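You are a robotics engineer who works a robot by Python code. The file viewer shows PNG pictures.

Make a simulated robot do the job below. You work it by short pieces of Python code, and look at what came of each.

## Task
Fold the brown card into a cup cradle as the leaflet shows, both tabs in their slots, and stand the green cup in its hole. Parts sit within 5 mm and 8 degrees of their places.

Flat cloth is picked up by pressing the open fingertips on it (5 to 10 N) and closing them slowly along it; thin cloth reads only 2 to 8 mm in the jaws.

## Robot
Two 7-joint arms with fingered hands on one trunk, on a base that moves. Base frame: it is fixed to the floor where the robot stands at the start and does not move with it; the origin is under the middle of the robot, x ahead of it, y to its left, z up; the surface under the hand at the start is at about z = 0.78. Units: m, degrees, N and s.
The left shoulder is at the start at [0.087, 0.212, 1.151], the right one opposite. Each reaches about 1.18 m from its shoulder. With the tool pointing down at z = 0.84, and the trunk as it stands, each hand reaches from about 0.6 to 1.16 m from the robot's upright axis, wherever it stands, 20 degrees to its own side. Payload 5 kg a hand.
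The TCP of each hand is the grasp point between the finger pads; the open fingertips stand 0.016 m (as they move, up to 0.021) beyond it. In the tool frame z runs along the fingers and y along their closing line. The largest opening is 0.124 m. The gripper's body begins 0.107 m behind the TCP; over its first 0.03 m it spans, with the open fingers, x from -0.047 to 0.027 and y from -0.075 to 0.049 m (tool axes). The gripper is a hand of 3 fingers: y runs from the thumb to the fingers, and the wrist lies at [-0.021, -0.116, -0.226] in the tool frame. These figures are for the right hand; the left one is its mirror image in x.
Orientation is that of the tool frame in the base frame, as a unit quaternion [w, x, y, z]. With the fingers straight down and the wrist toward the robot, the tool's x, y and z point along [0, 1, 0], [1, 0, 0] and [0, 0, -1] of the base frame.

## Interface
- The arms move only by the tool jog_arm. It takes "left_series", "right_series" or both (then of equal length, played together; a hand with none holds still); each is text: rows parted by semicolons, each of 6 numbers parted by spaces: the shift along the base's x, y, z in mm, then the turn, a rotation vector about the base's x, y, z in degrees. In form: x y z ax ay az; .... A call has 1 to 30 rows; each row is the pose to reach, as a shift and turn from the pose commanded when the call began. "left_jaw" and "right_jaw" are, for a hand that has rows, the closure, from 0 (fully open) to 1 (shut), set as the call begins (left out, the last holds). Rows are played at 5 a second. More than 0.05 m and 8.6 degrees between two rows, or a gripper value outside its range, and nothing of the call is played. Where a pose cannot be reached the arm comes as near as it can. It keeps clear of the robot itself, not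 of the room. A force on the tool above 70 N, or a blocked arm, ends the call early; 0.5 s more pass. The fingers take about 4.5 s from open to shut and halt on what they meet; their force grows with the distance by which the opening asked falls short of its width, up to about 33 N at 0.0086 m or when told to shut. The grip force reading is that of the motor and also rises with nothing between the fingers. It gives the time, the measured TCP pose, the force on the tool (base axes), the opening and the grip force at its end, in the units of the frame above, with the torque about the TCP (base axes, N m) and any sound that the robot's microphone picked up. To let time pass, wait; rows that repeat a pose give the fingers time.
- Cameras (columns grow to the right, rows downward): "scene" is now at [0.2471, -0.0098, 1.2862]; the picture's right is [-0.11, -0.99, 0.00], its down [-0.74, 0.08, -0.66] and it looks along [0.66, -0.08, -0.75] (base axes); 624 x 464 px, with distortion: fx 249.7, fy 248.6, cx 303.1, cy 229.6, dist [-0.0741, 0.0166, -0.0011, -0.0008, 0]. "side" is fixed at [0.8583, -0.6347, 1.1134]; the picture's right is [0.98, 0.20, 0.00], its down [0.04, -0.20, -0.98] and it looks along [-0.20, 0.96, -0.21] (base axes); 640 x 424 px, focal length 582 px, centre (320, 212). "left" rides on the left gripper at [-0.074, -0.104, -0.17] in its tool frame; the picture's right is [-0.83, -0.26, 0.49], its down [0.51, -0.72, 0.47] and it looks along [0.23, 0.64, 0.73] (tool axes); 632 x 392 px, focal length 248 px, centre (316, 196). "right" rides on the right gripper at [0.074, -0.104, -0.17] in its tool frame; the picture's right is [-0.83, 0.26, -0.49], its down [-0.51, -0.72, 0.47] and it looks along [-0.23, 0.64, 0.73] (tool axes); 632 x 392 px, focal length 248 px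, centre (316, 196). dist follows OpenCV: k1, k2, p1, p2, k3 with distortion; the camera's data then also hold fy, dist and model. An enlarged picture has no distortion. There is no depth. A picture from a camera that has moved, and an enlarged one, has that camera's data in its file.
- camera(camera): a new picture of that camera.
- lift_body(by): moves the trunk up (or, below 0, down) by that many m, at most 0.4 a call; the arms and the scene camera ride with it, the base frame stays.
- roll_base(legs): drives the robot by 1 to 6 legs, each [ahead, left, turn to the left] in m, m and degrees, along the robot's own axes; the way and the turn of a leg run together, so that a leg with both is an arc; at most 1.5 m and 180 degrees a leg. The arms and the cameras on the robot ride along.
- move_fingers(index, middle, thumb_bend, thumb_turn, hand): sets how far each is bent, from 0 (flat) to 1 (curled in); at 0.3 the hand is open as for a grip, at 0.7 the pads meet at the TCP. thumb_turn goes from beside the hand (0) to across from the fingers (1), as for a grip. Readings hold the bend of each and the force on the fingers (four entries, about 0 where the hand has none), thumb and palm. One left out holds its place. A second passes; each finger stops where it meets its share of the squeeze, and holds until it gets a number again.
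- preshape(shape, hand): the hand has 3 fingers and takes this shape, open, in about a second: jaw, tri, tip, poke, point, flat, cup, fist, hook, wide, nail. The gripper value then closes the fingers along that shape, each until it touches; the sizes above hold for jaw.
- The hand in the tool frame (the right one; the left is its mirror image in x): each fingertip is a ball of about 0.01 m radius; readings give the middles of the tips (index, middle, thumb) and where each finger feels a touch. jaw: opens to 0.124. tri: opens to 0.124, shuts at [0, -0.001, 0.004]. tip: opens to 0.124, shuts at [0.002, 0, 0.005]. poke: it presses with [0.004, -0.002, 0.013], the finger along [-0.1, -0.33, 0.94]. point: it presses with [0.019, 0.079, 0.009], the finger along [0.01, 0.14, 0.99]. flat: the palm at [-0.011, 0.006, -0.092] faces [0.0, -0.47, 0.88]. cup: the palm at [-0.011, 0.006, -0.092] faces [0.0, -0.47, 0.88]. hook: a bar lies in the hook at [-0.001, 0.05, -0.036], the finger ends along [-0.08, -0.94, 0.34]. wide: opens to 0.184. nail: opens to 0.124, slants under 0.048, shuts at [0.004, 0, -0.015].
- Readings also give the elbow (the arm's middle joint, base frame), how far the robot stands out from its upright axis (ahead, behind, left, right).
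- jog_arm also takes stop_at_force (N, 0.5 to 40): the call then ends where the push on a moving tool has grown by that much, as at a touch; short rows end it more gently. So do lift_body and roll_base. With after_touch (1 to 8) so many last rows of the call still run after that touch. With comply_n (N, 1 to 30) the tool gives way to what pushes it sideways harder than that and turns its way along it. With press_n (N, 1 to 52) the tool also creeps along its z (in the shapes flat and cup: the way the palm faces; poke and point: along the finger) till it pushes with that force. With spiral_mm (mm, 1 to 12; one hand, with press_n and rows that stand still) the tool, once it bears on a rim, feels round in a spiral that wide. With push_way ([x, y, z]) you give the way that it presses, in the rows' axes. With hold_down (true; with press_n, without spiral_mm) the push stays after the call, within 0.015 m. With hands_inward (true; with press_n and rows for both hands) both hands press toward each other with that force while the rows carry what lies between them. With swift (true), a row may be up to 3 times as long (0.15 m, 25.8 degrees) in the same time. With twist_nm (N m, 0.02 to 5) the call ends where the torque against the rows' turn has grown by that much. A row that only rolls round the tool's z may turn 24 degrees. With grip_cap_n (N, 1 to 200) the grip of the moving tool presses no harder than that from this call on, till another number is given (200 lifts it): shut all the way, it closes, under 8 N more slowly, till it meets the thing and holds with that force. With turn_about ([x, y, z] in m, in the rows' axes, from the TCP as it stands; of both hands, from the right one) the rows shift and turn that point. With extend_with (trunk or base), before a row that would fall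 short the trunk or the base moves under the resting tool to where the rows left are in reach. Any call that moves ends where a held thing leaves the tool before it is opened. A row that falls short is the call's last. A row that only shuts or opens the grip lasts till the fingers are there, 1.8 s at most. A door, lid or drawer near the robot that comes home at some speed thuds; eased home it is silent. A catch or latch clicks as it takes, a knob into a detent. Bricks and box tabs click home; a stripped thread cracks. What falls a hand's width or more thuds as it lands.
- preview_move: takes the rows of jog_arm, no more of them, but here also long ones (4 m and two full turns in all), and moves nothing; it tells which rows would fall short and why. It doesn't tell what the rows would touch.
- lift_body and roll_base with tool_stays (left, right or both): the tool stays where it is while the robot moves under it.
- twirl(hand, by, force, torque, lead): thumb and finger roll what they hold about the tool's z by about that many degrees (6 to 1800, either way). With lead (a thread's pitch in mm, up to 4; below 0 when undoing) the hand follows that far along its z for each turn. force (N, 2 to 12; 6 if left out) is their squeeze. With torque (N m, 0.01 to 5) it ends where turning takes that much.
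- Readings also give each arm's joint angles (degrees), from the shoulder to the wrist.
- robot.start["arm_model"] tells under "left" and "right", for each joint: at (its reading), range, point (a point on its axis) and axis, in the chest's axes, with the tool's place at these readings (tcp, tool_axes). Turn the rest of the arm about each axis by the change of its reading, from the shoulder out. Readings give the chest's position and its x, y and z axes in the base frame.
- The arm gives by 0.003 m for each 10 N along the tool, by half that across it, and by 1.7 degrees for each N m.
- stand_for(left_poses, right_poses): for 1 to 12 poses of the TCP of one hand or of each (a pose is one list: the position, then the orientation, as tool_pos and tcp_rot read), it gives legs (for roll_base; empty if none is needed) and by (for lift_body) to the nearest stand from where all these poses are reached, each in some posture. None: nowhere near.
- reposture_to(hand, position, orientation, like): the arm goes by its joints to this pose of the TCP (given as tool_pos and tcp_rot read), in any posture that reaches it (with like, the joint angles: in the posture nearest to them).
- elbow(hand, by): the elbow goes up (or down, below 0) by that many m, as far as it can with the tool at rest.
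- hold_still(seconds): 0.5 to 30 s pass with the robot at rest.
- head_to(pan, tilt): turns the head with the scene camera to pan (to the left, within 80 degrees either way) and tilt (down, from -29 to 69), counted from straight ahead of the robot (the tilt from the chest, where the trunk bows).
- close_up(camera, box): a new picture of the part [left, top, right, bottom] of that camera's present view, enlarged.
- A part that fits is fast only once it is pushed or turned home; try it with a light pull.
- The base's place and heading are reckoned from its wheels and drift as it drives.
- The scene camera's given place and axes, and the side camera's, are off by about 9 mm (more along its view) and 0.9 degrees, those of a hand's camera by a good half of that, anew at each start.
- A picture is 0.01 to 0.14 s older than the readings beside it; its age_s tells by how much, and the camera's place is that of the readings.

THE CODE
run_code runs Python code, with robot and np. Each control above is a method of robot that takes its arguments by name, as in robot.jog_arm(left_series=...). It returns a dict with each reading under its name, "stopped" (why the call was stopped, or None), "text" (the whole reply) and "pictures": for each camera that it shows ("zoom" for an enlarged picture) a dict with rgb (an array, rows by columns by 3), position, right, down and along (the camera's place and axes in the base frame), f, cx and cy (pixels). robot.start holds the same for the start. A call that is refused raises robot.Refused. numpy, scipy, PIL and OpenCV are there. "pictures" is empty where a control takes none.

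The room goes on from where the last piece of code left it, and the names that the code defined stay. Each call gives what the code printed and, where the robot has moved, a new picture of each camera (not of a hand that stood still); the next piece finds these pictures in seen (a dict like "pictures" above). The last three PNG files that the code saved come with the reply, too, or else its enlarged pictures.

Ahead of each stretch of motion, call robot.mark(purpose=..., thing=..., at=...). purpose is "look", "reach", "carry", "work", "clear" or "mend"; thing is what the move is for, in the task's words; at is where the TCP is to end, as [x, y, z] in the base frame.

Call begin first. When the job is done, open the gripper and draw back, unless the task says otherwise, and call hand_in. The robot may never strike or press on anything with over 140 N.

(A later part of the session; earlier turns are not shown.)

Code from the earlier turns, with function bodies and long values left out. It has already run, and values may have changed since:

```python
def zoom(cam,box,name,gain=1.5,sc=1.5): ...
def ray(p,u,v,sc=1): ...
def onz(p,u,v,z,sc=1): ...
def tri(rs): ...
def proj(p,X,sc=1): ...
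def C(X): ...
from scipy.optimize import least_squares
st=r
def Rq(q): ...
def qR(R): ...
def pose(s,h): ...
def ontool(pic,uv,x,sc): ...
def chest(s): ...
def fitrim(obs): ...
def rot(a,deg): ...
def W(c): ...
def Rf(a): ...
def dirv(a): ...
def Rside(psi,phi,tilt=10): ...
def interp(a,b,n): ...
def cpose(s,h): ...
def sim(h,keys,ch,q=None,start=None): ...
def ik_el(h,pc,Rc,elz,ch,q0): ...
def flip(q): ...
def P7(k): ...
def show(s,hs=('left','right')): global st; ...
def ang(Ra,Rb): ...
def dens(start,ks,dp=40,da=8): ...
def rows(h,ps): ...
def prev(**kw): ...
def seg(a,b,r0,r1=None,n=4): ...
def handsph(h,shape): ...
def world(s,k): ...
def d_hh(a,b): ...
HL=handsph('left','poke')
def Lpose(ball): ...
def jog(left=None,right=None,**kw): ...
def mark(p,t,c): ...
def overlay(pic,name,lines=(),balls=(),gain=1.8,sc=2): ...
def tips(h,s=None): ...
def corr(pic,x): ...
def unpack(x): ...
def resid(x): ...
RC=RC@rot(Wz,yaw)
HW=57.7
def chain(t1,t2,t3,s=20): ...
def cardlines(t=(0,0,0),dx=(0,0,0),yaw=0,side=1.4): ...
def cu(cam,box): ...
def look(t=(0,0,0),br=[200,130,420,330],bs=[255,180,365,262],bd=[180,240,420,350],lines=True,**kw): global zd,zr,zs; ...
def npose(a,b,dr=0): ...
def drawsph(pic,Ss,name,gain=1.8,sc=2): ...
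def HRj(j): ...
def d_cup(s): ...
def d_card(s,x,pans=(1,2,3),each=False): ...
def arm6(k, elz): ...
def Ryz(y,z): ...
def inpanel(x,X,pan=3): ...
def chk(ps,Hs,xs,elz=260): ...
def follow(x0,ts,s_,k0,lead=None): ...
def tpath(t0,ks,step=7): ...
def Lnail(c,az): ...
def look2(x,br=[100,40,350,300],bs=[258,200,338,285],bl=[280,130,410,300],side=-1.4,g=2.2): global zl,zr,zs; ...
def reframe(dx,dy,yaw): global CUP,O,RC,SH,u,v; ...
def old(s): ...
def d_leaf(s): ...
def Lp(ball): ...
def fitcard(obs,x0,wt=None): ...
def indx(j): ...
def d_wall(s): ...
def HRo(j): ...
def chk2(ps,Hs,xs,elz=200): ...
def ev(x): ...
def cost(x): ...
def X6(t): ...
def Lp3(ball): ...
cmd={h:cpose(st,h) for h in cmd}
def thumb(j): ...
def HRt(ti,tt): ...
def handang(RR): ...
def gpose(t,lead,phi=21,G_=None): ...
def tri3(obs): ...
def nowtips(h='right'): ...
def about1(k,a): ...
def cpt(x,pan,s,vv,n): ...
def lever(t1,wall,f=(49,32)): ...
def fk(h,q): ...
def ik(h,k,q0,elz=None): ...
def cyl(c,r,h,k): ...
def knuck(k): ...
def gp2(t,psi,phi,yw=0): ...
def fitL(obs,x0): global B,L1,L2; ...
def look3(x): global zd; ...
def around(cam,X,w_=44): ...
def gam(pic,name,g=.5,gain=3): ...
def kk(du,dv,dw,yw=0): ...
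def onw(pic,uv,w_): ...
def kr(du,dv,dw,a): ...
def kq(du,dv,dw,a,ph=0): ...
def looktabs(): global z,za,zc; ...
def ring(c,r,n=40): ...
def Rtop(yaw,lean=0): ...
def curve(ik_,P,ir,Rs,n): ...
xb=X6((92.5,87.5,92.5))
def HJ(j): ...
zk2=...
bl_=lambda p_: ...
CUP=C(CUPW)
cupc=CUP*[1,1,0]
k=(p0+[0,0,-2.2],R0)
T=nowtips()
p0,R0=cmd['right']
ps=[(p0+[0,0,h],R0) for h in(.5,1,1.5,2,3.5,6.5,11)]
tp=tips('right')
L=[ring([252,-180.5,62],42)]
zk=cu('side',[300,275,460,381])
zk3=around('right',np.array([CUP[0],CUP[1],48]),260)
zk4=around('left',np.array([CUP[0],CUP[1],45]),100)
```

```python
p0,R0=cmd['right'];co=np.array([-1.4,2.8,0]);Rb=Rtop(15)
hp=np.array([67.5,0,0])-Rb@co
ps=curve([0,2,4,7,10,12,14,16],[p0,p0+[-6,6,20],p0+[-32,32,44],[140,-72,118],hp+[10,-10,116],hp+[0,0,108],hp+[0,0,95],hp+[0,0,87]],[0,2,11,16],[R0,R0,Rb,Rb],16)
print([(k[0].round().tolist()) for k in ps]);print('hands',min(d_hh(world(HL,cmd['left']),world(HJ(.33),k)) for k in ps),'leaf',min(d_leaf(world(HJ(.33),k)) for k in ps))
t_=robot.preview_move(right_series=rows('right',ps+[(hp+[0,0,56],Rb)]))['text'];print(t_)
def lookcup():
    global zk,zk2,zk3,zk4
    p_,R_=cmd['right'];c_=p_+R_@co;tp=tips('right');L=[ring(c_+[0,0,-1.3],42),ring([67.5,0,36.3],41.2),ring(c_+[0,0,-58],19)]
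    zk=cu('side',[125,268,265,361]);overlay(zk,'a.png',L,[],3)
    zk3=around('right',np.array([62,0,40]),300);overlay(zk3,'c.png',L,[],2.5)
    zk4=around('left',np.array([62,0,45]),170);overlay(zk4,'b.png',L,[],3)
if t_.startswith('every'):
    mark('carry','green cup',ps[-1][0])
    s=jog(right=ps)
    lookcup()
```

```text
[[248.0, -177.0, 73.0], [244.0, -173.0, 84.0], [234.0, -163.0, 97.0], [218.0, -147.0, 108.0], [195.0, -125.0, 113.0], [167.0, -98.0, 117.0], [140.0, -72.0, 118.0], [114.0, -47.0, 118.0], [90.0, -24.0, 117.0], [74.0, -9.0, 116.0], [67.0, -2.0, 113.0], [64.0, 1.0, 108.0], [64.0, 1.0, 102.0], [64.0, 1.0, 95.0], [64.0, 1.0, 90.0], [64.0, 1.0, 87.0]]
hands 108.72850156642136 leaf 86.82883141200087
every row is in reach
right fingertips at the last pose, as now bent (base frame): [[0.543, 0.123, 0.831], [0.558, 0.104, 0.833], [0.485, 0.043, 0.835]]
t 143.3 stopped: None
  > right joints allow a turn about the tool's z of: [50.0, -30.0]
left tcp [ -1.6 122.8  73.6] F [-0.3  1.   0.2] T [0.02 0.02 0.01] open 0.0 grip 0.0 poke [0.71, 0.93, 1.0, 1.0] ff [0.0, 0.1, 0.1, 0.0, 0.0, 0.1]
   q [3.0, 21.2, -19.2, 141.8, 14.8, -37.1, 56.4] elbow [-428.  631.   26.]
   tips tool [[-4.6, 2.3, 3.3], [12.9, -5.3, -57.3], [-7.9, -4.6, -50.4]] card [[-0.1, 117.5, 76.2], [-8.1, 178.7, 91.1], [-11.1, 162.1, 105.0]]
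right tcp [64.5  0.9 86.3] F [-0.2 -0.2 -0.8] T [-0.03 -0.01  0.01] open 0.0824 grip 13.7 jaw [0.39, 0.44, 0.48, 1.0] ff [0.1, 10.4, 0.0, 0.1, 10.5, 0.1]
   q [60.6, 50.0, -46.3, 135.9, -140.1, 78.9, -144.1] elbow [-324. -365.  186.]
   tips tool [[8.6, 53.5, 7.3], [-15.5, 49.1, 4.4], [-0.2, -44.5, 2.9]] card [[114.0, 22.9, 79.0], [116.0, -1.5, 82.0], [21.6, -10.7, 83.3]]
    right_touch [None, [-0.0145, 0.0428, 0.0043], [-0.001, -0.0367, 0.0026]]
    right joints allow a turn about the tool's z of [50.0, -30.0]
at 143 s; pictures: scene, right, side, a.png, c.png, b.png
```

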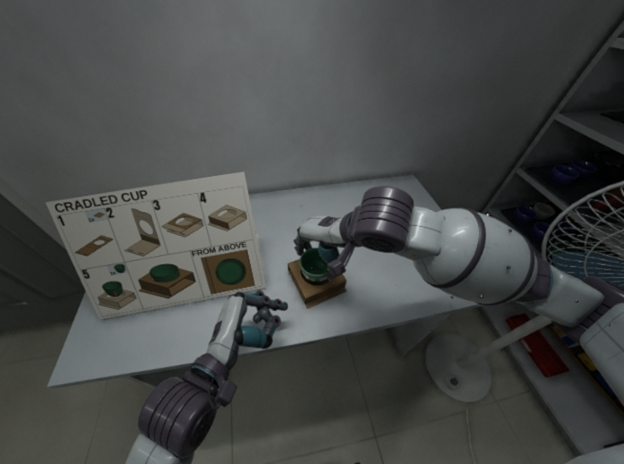

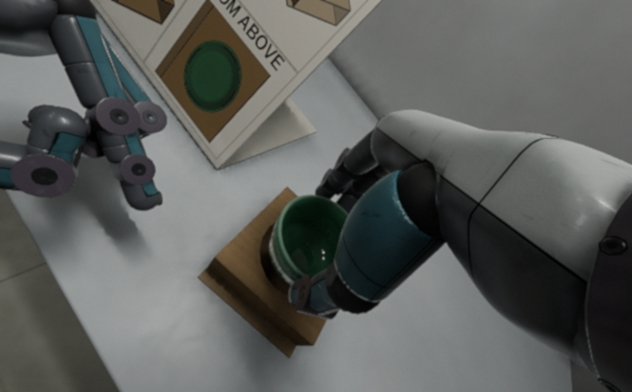

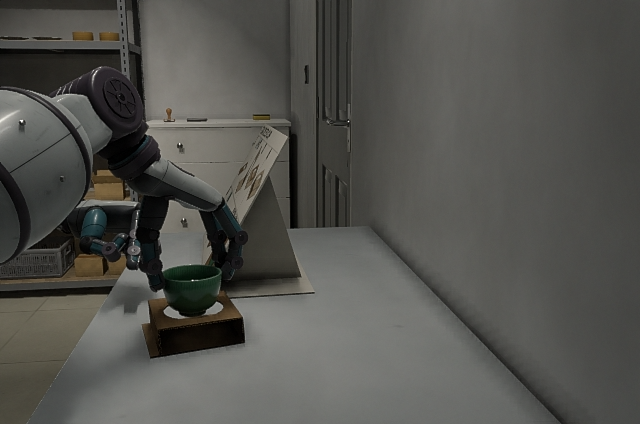

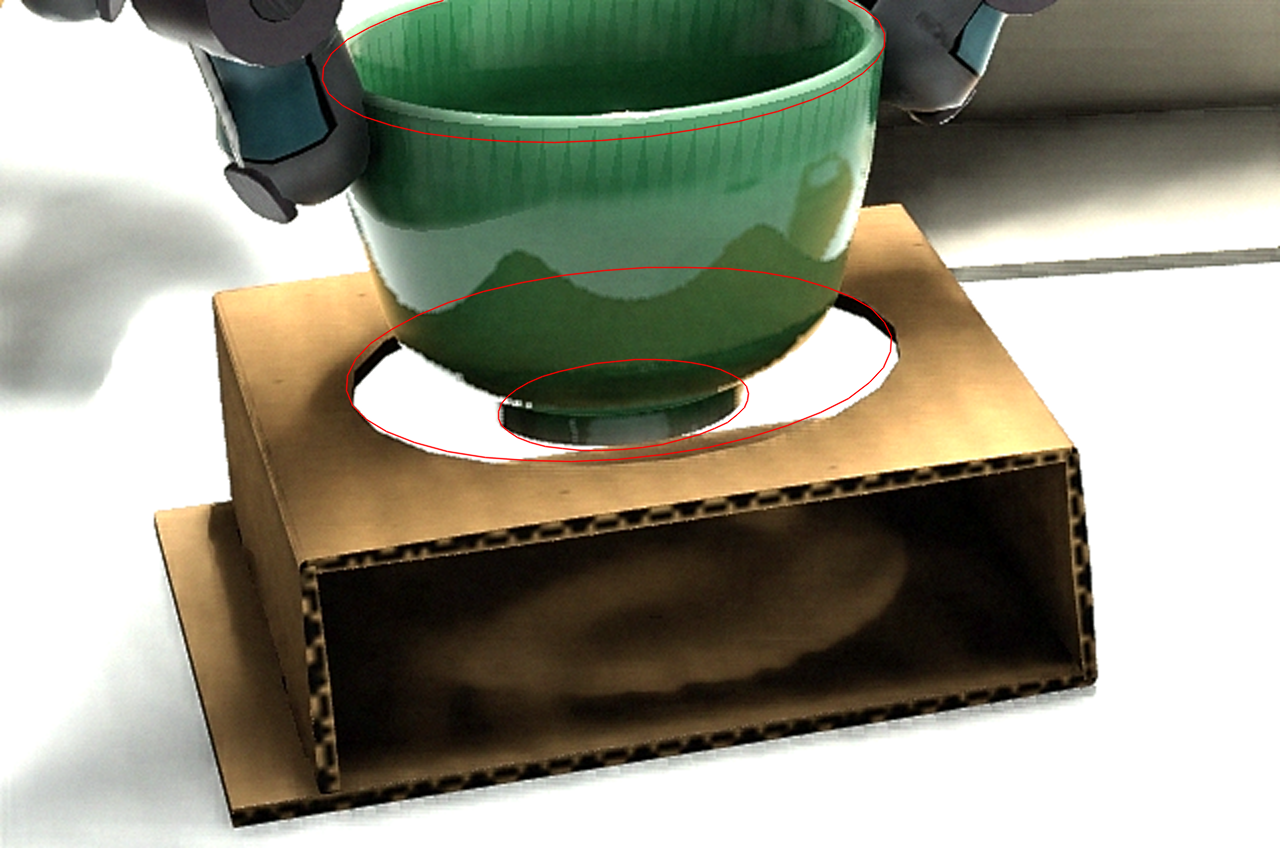

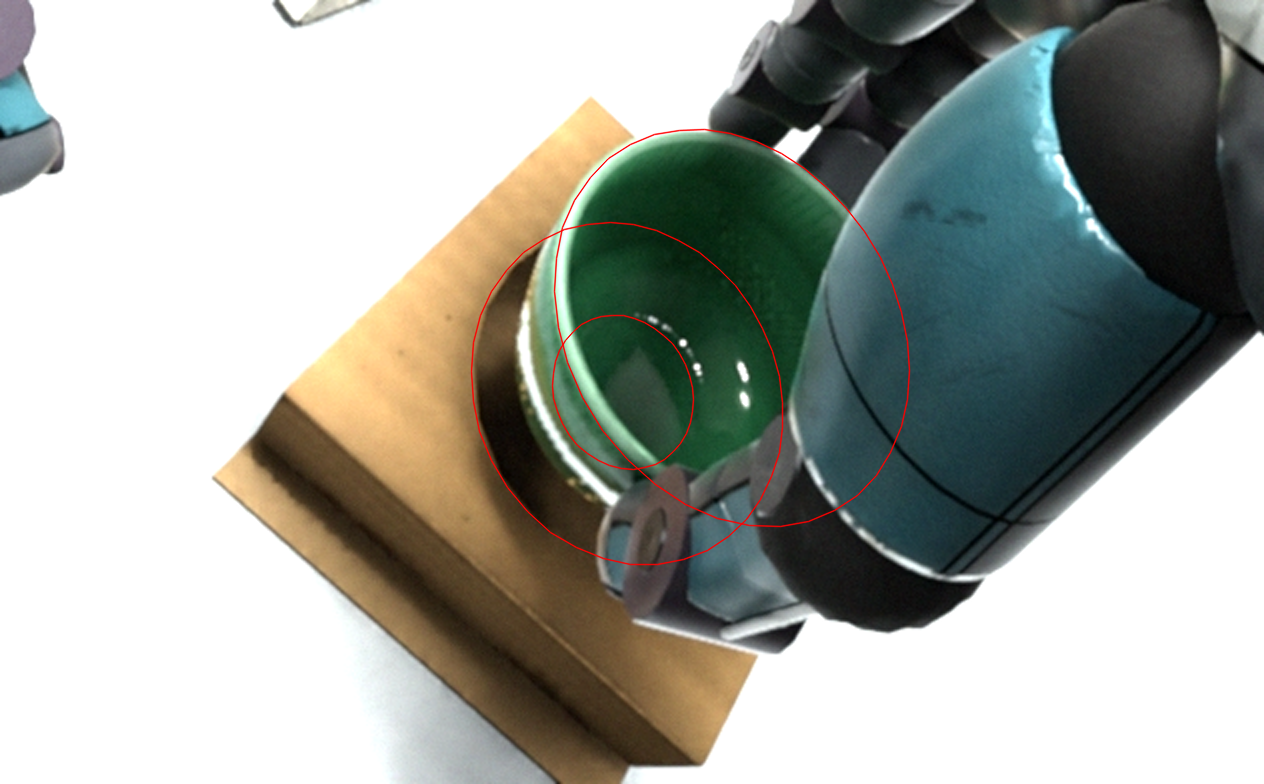

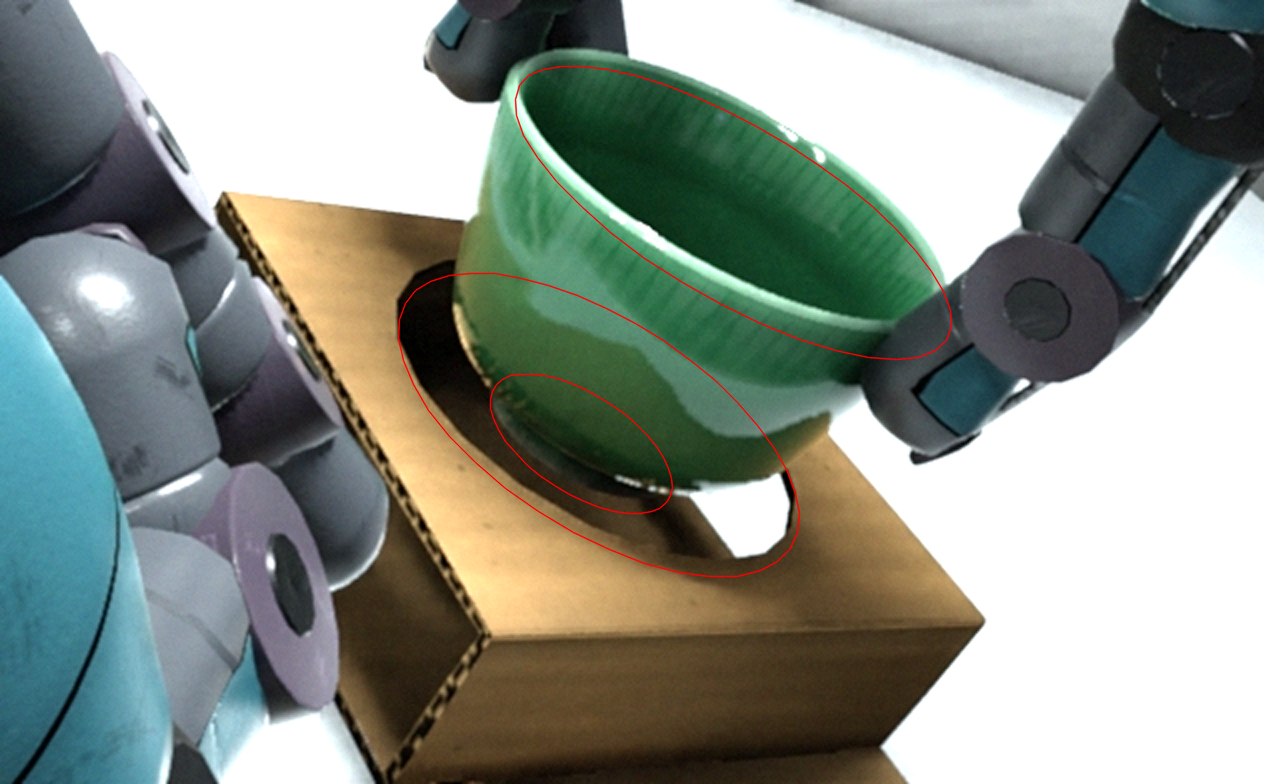

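```python
p0,R0=cmd['right']
ps=[(p0+np.array(d),R0) for d in((.5,-.2,-4),(.9,-.3,-9),(.9,-.3,-14),(.9,-.3,-19),(.9,-.3,-23.5),(.9,-.3,-27),(.9,-.3,-29.3),(.9,-.3,-31))]
mark('carry','green cup',ps[-1][0])
s=jog(right=ps,stop_at_force=3.5)
lookcup()
```

```text
t 145.3 stopped: None
  > right joints allow a turn about the tool's z of: [60.0, -20.0]
left tcp [ -1.8 122.8  73.8] F [ 0.  -1.2 -0.3] T [-0.01 -0.02 -0.03] open 0.0 grip 0.1 poke [0.71, 0.93, 1.0, 1.0] ff [0.0, 0.0, 0.1, 0.0, 0.0, 0.0]
   q [3.0, 21.2, -19.2, 141.8, 14.9, -37.1, 56.4] elbow [-428.  631.   26.]
   tips tool [[-4.6, 2.3, 3.3], [12.9, -5.3, -57.3], [-7.9, -4.6, -50.4]] card [[-0.2, 117.5, 76.4], [-8.3, 178.8, 91.1], [-11.3, 162.2, 105.1]]
right tcp [65.8  0.3 57. ] F [-1.5 -0.4  1.8] T [-0.05 -0.02  0.02] open 0.0824 grip 13.8 jaw [0.39, 0.45, 0.48, 1.0] ff [0.1, 10.5, 0.0, 0.1, 11.2, 0.0]
   q [58.2, 50.3, -47.7, 134.3, -143.0, 75.7, -144.6] elbow [-338. -363.  179.]
   tips tool [[8.6, 53.5, 7.3], [-15.5, 50.1, 5.2], [-0.2, -44.5, 2.9]] card [[115.3, 22.3, 49.7], [118.2, -1.8, 51.9], [22.9, -11.4, 54.0]]
    right_touch [None, [-0.0148, 0.0414, 0.004], [-0.0012, -0.0365, 0.002]]
    right joints allow a turn about the tool's z of [60.0, -20.0]
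at 145 s; pictures: scene, right, side, a.png, c.png, b.png
```

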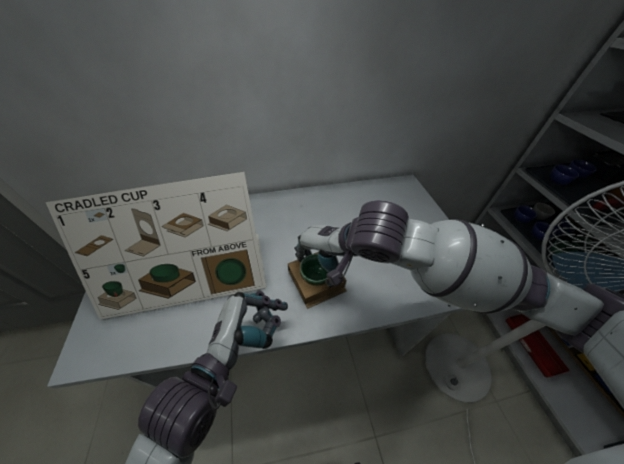

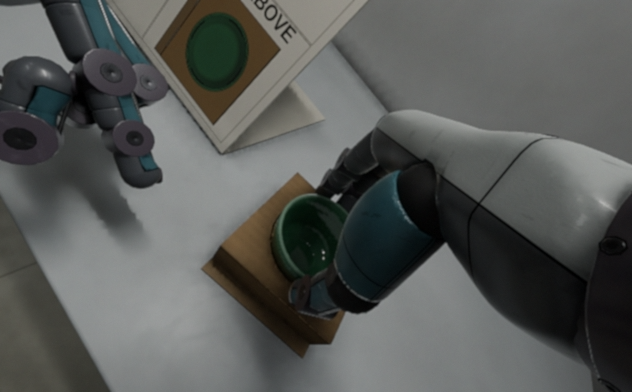

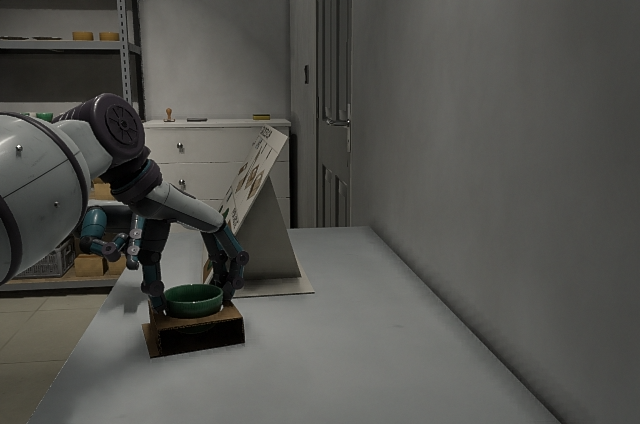

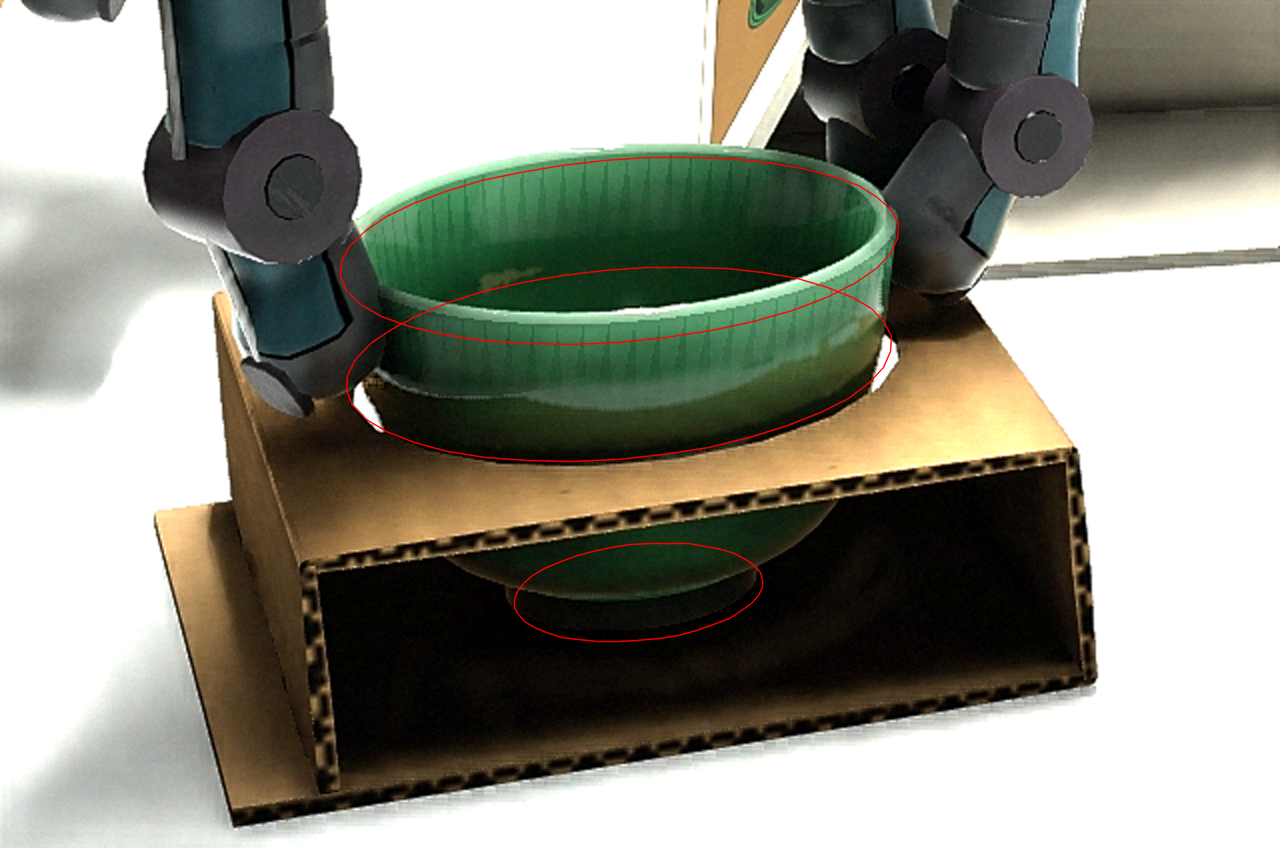

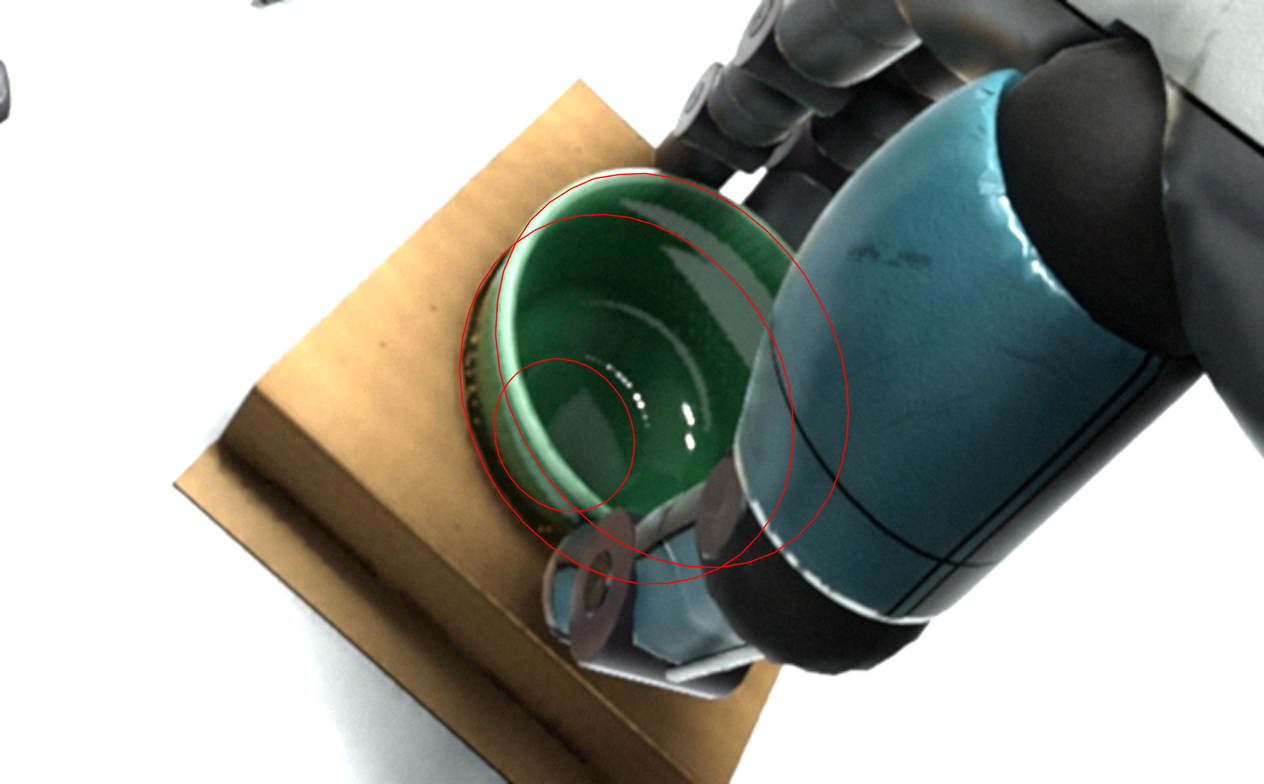

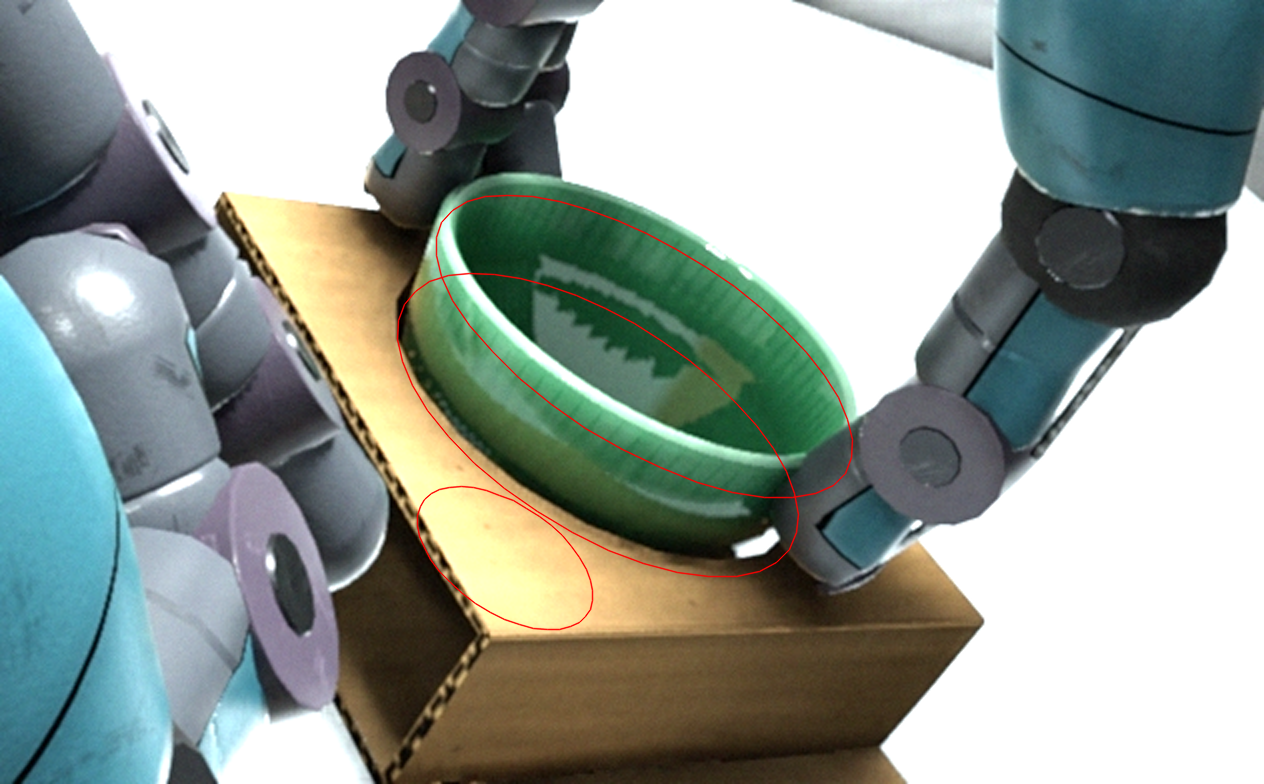

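```python
p0,R0=cmd['right'];k=(p0+[0,0,1.5],R0)
ps=curve([0,1,2,4,6,9],[k[0],k[0]+[0,0,6],k[0]+[0,0,19],k[0]+[0,-8,52],k[0]+[4,-45,85],k[0]+[10,-95,105]],[0,9],[R0,R0],9)
t_=robot.preview_move(right_series=rows('right',[k]+ps))['text'];print(t_)
mark('clear','green cup',ps[-1][0])
s=jog(right=[k]*4,right_jaw=0)
T=np.array(s['right_fingertips'])*1000
if t_.startswith('every') and T[0,1]>57 and T[1,1]>55 and T[2,1]<-54 and max(s['right_finger forces'])<.6:
    s=jog(right=ps,right_jaw=0)
zk=cu('side',[125,268,265,361]);overlay(zk,'a.png',[],[],3)
zs=cu('scene',[275,240,375,320]);overlay(zs,'b.png',[],[],2.2)
zk4=around('left',np.array([45,0,25]),130);overlay(zk4,'c.png',[],[],3.5)
```

```text
every row is in reach
right fingertips at the last pose, as now bent (base frame): [[0.606, 0.051, 0.938], [0.621, 0.032, 0.94], [0.548, -0.029, 0.941]]
t 146.5 stopped: None
  > right joints allow a turn about the tool's z of: [320.0, -20.0]
left tcp [ -1.6 122.9  73.7] F [-0.1 -0.7  0. ] T [ 0.04 -0.04  0.02] open 0.0 grip 0.1 poke [0.71, 0.93, 1.0, 1.0] ff [0.0, 0.0, 0.0, 0.0, 0.1, 0.1]
   q [3.0, 21.2, -19.2, 141.8, 14.8, -37.1, 56.4] elbow [-428.  631.   26.]
   tips tool [[-4.6, 2.3, 3.3], [12.9, -5.3, -57.3], [-7.9, -4.6, -50.4]] card [[-0.0, 117.6, 76.3], [-8.1, 178.9, 91.0], [-11.1, 162.3, 105.0]]
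    left_mean force [0.14, -0.1, 0.27]
right tcp [64.6 -0.2 57.8] F [ 0.3 -0.2  0.2] T [-0.02  0.01  0.  ] open 0.1127 grip 0.1 jaw [0.32, 0.35, 0.35, 0.98] ff [0.0, 0.1, 0.0, 0.1, 0.0, 0.0]
   q [58.3, 50.3, -47.7, 134.3, -142.9, 75.8, -144.5] elbow [-338. -363.  179.]
   tips tool [[7.9, 66.7, 4.6], [-15.6, 64.6, 4.9], [0.2, -65.3, 4.2]] card [[127.0, 24.5, 53.3], [131.1, 1.3, 53.0], [1.5, -16.8, 53.5]]
    right_mean force [0.26, -0.22, -0.22]
    right joints allow a turn about the tool's z of [320.0, -20.0]
t 148.8 stopped: None
  > right joints allow a turn about the tool's z of: [320.0, -10.0]
left tcp [ -1.8 122.8  73.6] F [ 0.7 -0.8 -0.3] T [ 0.01 -0.02  0.  ] open 0.0 grip 0.2 poke [0.71, 0.93, 1.0, 1.0] ff [0.0, 0.0, 0.1, 0.1, 0.0, 0.0]
   q [3.0, 21.3, -19.2, 141.7, 14.9, -37.1, 56.3] elbow [-427.  629.   27.]
   tips tool [[-4.6, 2.3, 3.3], [12.9, -5.3, -57.3], [-7.9, -4.6, -50.4]] card [[-0.2, 117.5, 76.2], [-8.3, 178.8, 90.9], [-11.3, 162.2, 104.9]]
right tcp [ 75.3 -94.6 163.4] F [-0.2 -0.8 -0.3] T [-0.01 -0.01 -0.04] open 0.1231 grip 0.0 jaw [0.3, 0.3, 0.3, 0.97] ff [0.1, 0.0, 0.1, 0.0, 0.1, 0.0]
   q [64.6, 60.2, -37.2, 133.2, -123.3, 75.5, -151.7] elbow [-358. -412.  260.]
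   tips tool [[8.5, 70.8, 3.9], [-15.6, 71.1, 4.1], [-0.5, -72.6, 2.4]] card [[141.5, -68.0, 159.7], [148.0, -91.2, 159.6], [5.3, -113.9, 160.7]]
    right joints allow a turn about the tool's z of [320.0, -10.0]
at 149 s; pictures: scene, right, side, a.png, b.png, c.png
```

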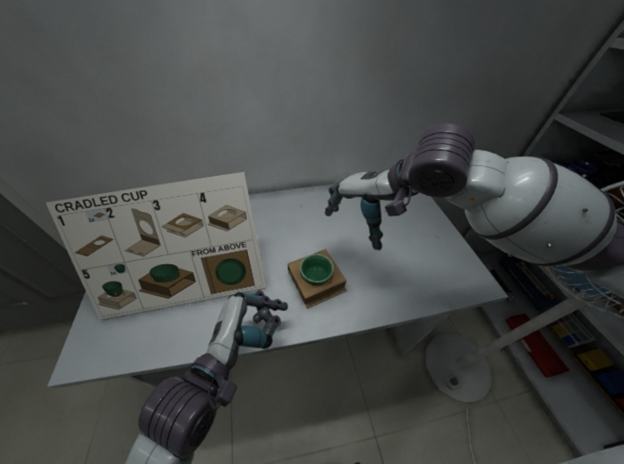

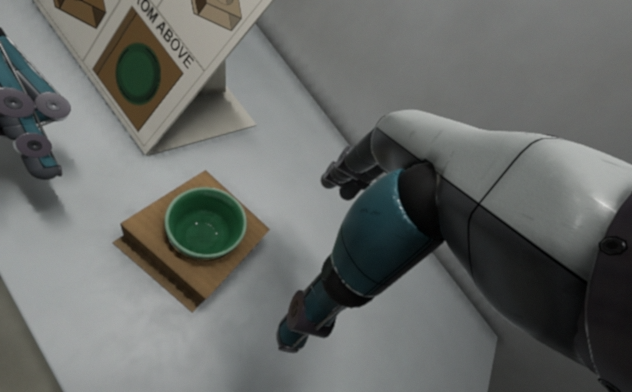

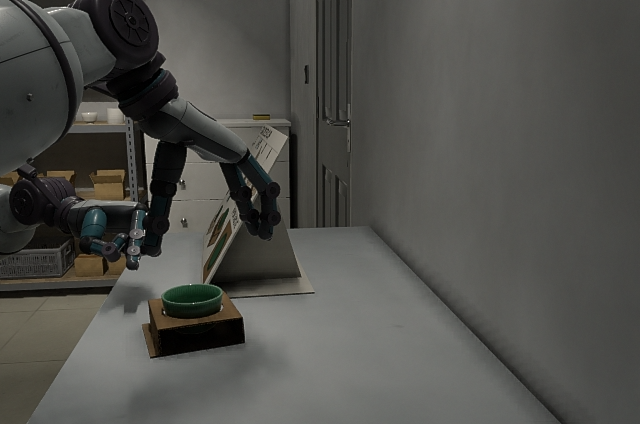

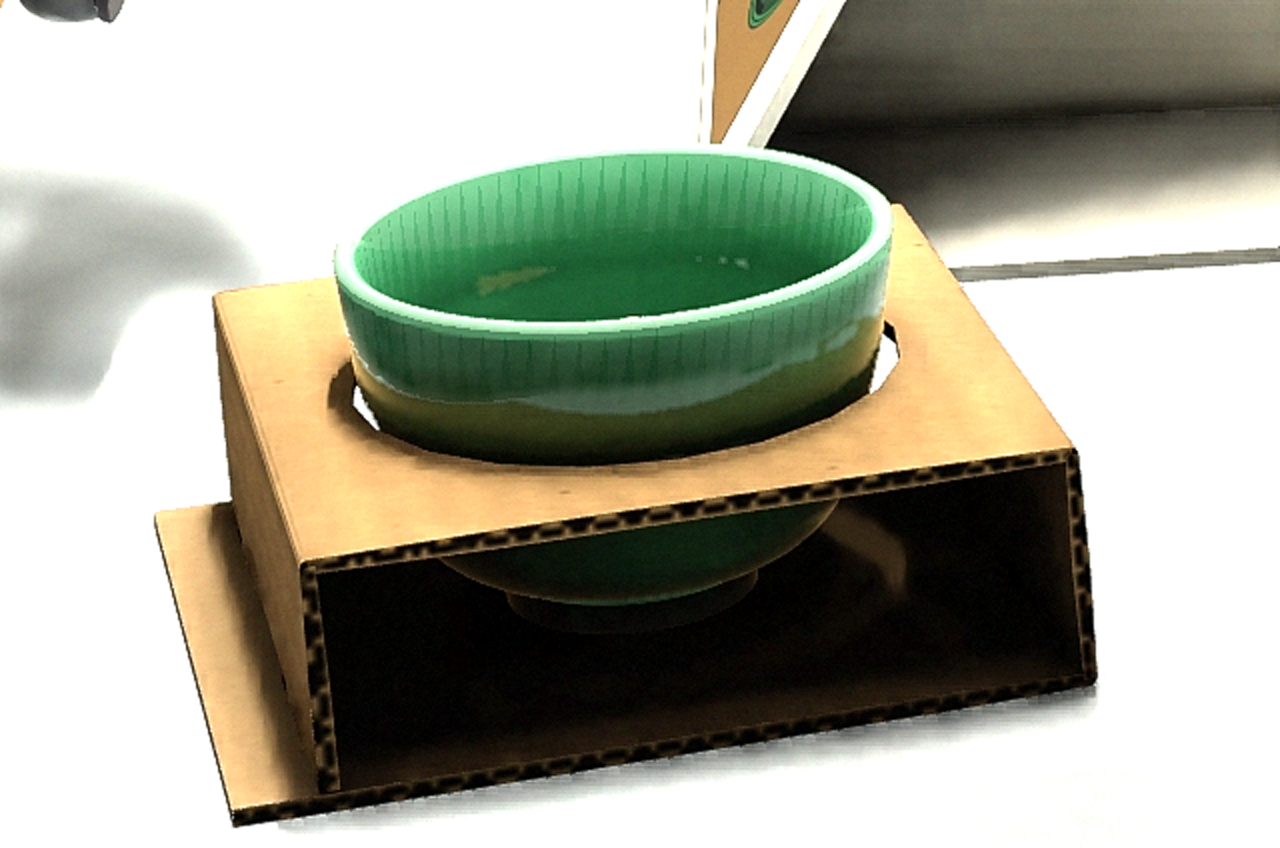

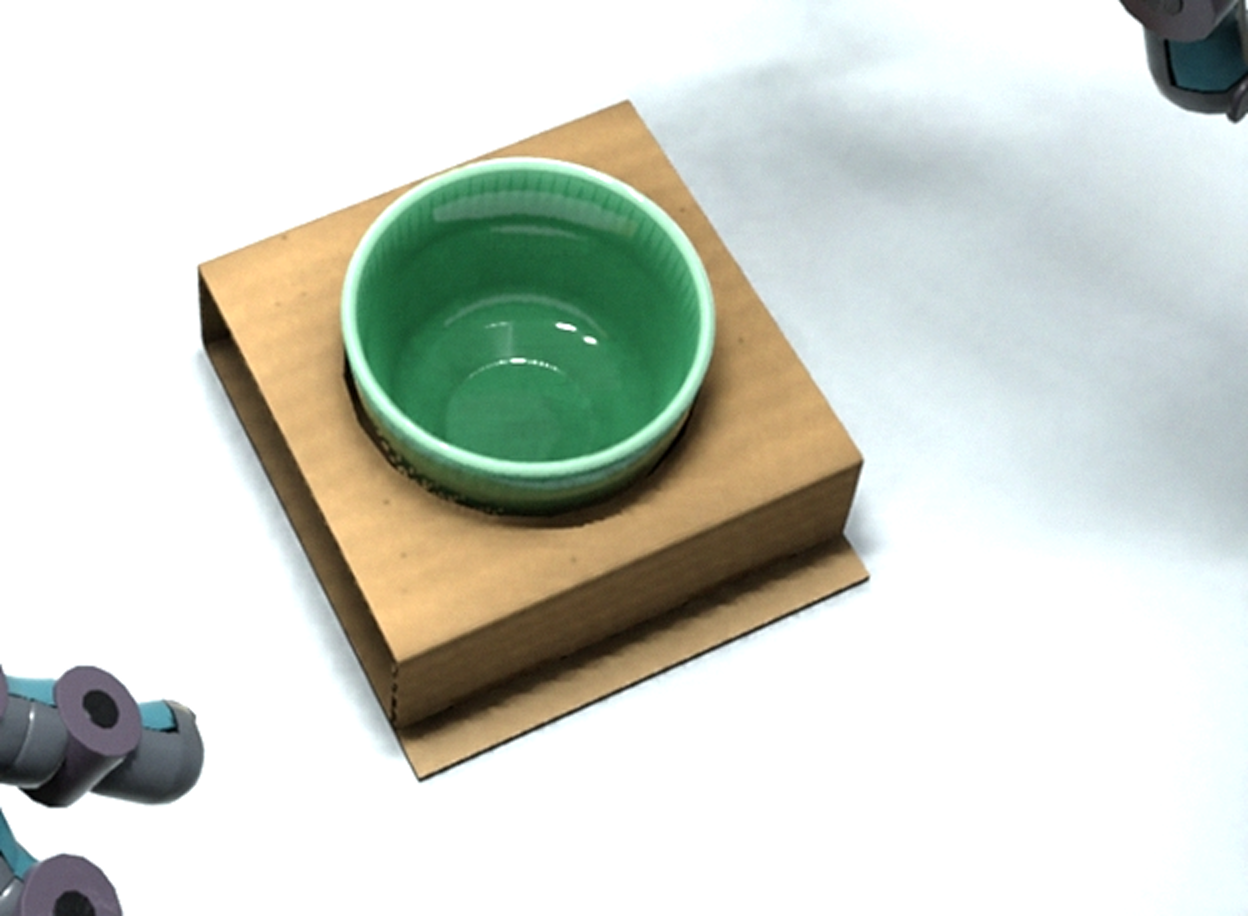

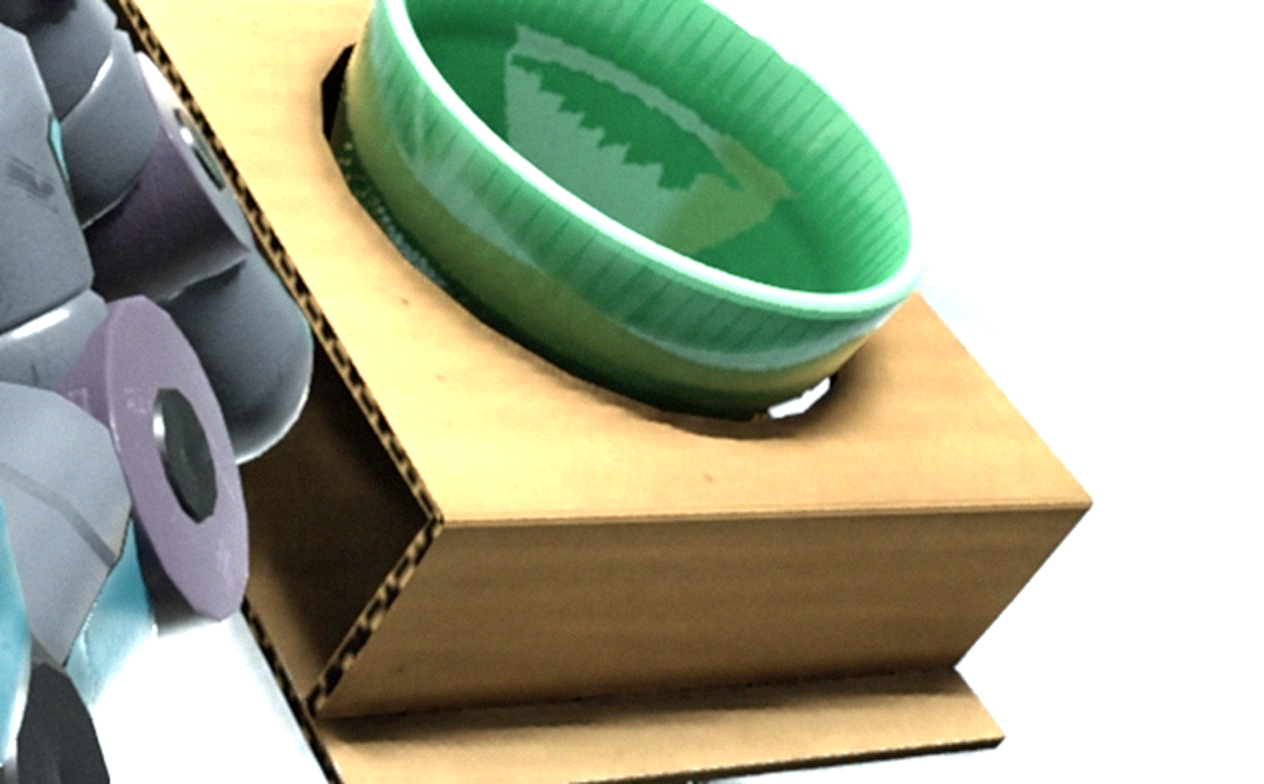

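```python
def onv(pic,uv,v_):
    d=pic['along']+pic['right']*((uv[0]-.5)/2-pic['cx'])/pic['f']+pic['down']*((uv[1]-.5)/2-pic['cy'])/pic['f'];d=RC.T@d;o=C(pic['position']);return o+d*(v_-o[1])/d[1]
an=lambda a,b:np.degrees(np.arctan2(*(onv(zk,b,-HW)-onv(zk,a,-HW))[[2,0]]))
b0_=an((236,827),(1096,686));print('base %.1f back wall %.1f top %.1f tab wall %.1f'%(b0_,an((1098,678),(1081,455))-b0_,an((308,561),(1072,447))-b0_,an((319,794),(301,570))-b0_))
P=np.array([onw(zs,uv,56.5) for uv in((525,156),(341,315),(535,478),(715,320))]);r_=least_squares(lambda c:np.hypot(P[:,0]-c[0],P[:,1]-c[1])-c[2],[67,0,41])
tc=np.mean([onw(zs,uv,36.3) for uv in((199,266),(627,100),(862,460),(397,660))],0);print('rim',r_.x.round(1),'top centre',tc.round(1))
pl,Rl=cmd['left'];HLo=HJ(0)*[-1,1,1,1]
for d in((0,0,0),(10,40,20),(15,45,30),(5,50,10)):
    k=(pl+np.array(d),Rl);S_=world(HLo,k);print(d,'leaf %.0f card %.0f table %.0f'%(d_leaf(S_),d_card(S_,xb),(S_[:,2]-S_[:,3]).min()+3),robot.preview_move(left_series=rows('left',[k]))['text'][:60])
z=cu('scene',[40,165,275,325]);overlay(z,'a.png',[],[],1.7)
```

```text
base -0.4 back wall 92.9 top 0.2 tab wall 91.4
rim [67.5 -1.2 42.3] top centre [67.6 -0.4 36.3]
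(0, 0, 0) leaf 46 card 62 table 50 every row is in reach
left fingertips at the last pose, as n
(10, 40, 20) leaf 55 card 107 table 70 left hand would fall short: row 1 (row 1: joint 4 at its end
(15, 45, 30) leaf 57 card 116 table 80 left hand would fall short: row 1 (row 1: joint 4 at its end
(5, 50, 10) leaf 57 card 110 table 60 every row is in reach
left fingertips at the last pose, as n
at 149 s; pictures: scene, side, a.png
```

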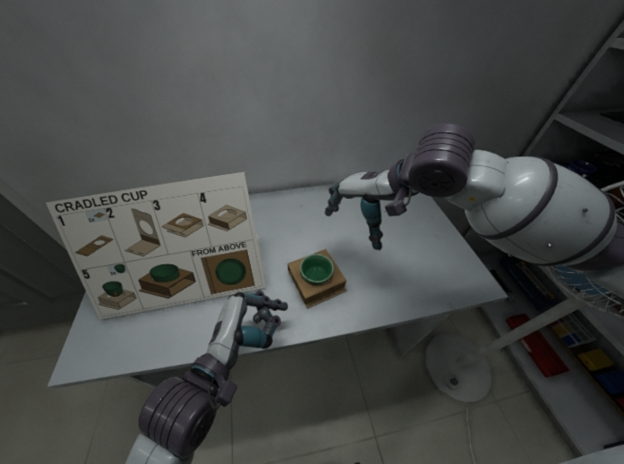

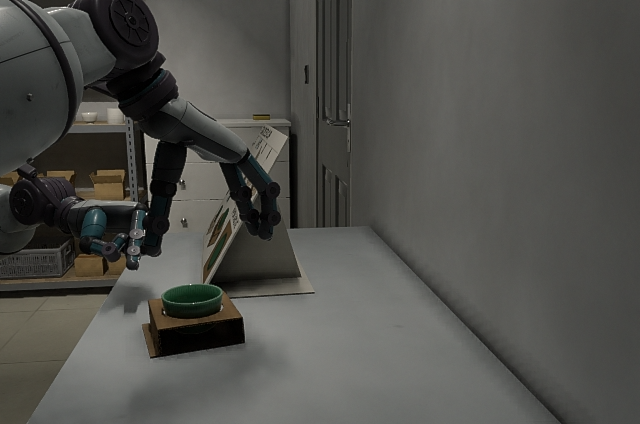

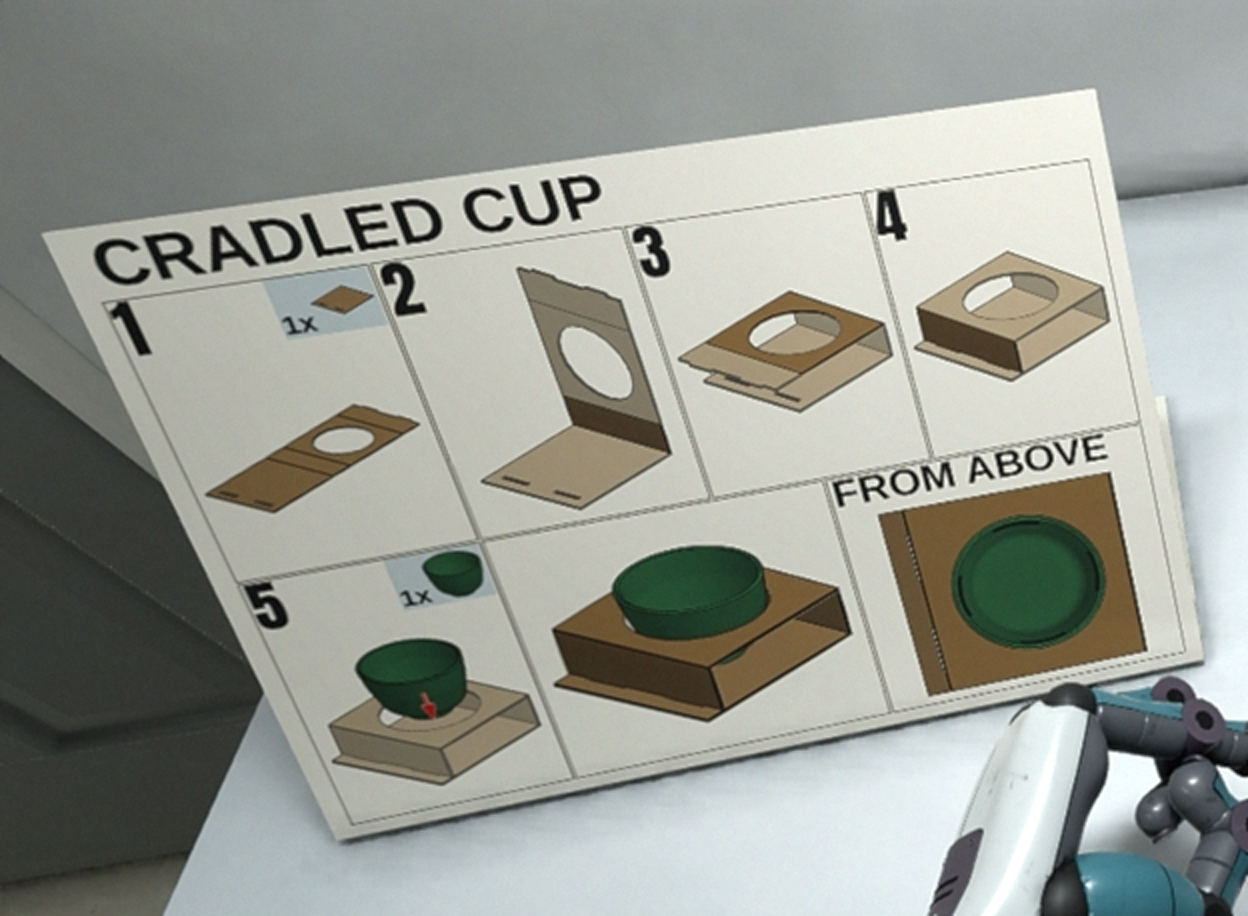

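```python
ps=[(pl+np.array([5,50,10])*f,Rl) for f in(.25,.7,1)]
mark('clear','brown card',ps[-1][0])
s=jog(left=ps)
s=robot.preshape(shape='jaw',hand='left');show(s)
zk=cu('side',[125,268,265,361]);overlay(zk,'a.png',[],[],3)
zk4=around('right',np.array([30,0,15]),150);overlay(zk4,'c.png',[],[],3)
```

```text
t 149.7 stopped: None
  > left joints allow a turn about the tool's z of: [250.0, 0.0]
left tcp [  2.2 174.7  83.4] F [-0.1 -0.4  0.9] T [ 0.   -0.05  0.  ] open 0.0 grip 0.0 poke [0.71, 0.93, 1.0, 1.0] ff [0.0, 0.1, 0.1, 0.0, 0.0, 0.0]
   q [-0.1, 28.2, -13.2, 143.8, 20.9, -34.0, 58.0] elbow [-423.  686.   55.]
   tips tool [[-4.6, 2.3, 3.3], [12.9, -5.3, -57.3], [-7.9, -4.6, -50.4]] card [[3.8, 169.4, 86.0], [-4.3, 230.6, 100.8], [-7.3, 214.0, 114.8]]
    left joints allow a turn about the tool's z of [250.0, 0.0]
right tcp [ 75.4 -94.6 163.3] F [ 0.3 -0.3 -0.1] T [ 0.    0.   -0.01] open 0.1231 grip 0.0 jaw [0.3, 0.3, 0.3, 0.97] ff [0.1, 0.1, 0.0, 0.1, 0.1, 0.0]
   q [64.5, 60.2, -37.2, 133.2, -123.4, 75.5, -151.7] elbow [-358. -412.  260.]
   tips tool [[8.5, 70.8, 3.9], [-15.6, 71.1, 4.1], [-0.5, -72.6, 2.4]] card [[141.7, -68.3, 159.5], [148.2, -91.5, 159.4], [5.4, -113.6, 160.7]]
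t 150.6 stopped: None
left tcp [  2.4 174.1  83.3] F [0.3 0.1 0. ] T [-0.    0.05 -0.01] open 0.1151 grip 0.1 jaw [0.33, 0.33, 0.34, 0.98] ff [0.0, 0.0, 0.1, 0.0, 0.0, 0.0]
   q [-0.1, 28.1, -13.3, 143.7, 20.8, -34.1, 57.9] elbow [-424.  688.   55.]
   tips tool [[-8.1, 65.3, 6.2], [16.1, 67.8, 5.2], [-0.7, -67.9, 2.5]] card [[65.0, 161.7, 100.4], [72.3, 174.8, 81.2], [-63.9, 174.6, 68.6]]
right tcp [ 75.6 -94.7 163.3] F [-0.2  1.1  0.4] T [-0.02  0.02 -0.01] open 0.1231 grip 0.1 jaw [0.3, 0.3, 0.3, 0.97] ff [0.0, 0.1, 0.0, 0.1, 0.0, 0.0]
   q [64.6, 60.2, -37.2, 133.2, -123.4, 75.6, -151.7] elbow [-361. -413.  258.]
   tips tool [[8.5, 70.8, 3.9], [-15.6, 71.1, 4.1], [-0.5, -72.6, 2.4]] card [[141.9, -68.4, 159.5], [148.3, -91.7, 159.4], [5.5, -113.7, 160.7]]
at 151 s; pictures: scene, left, side, a.png, c.png
```

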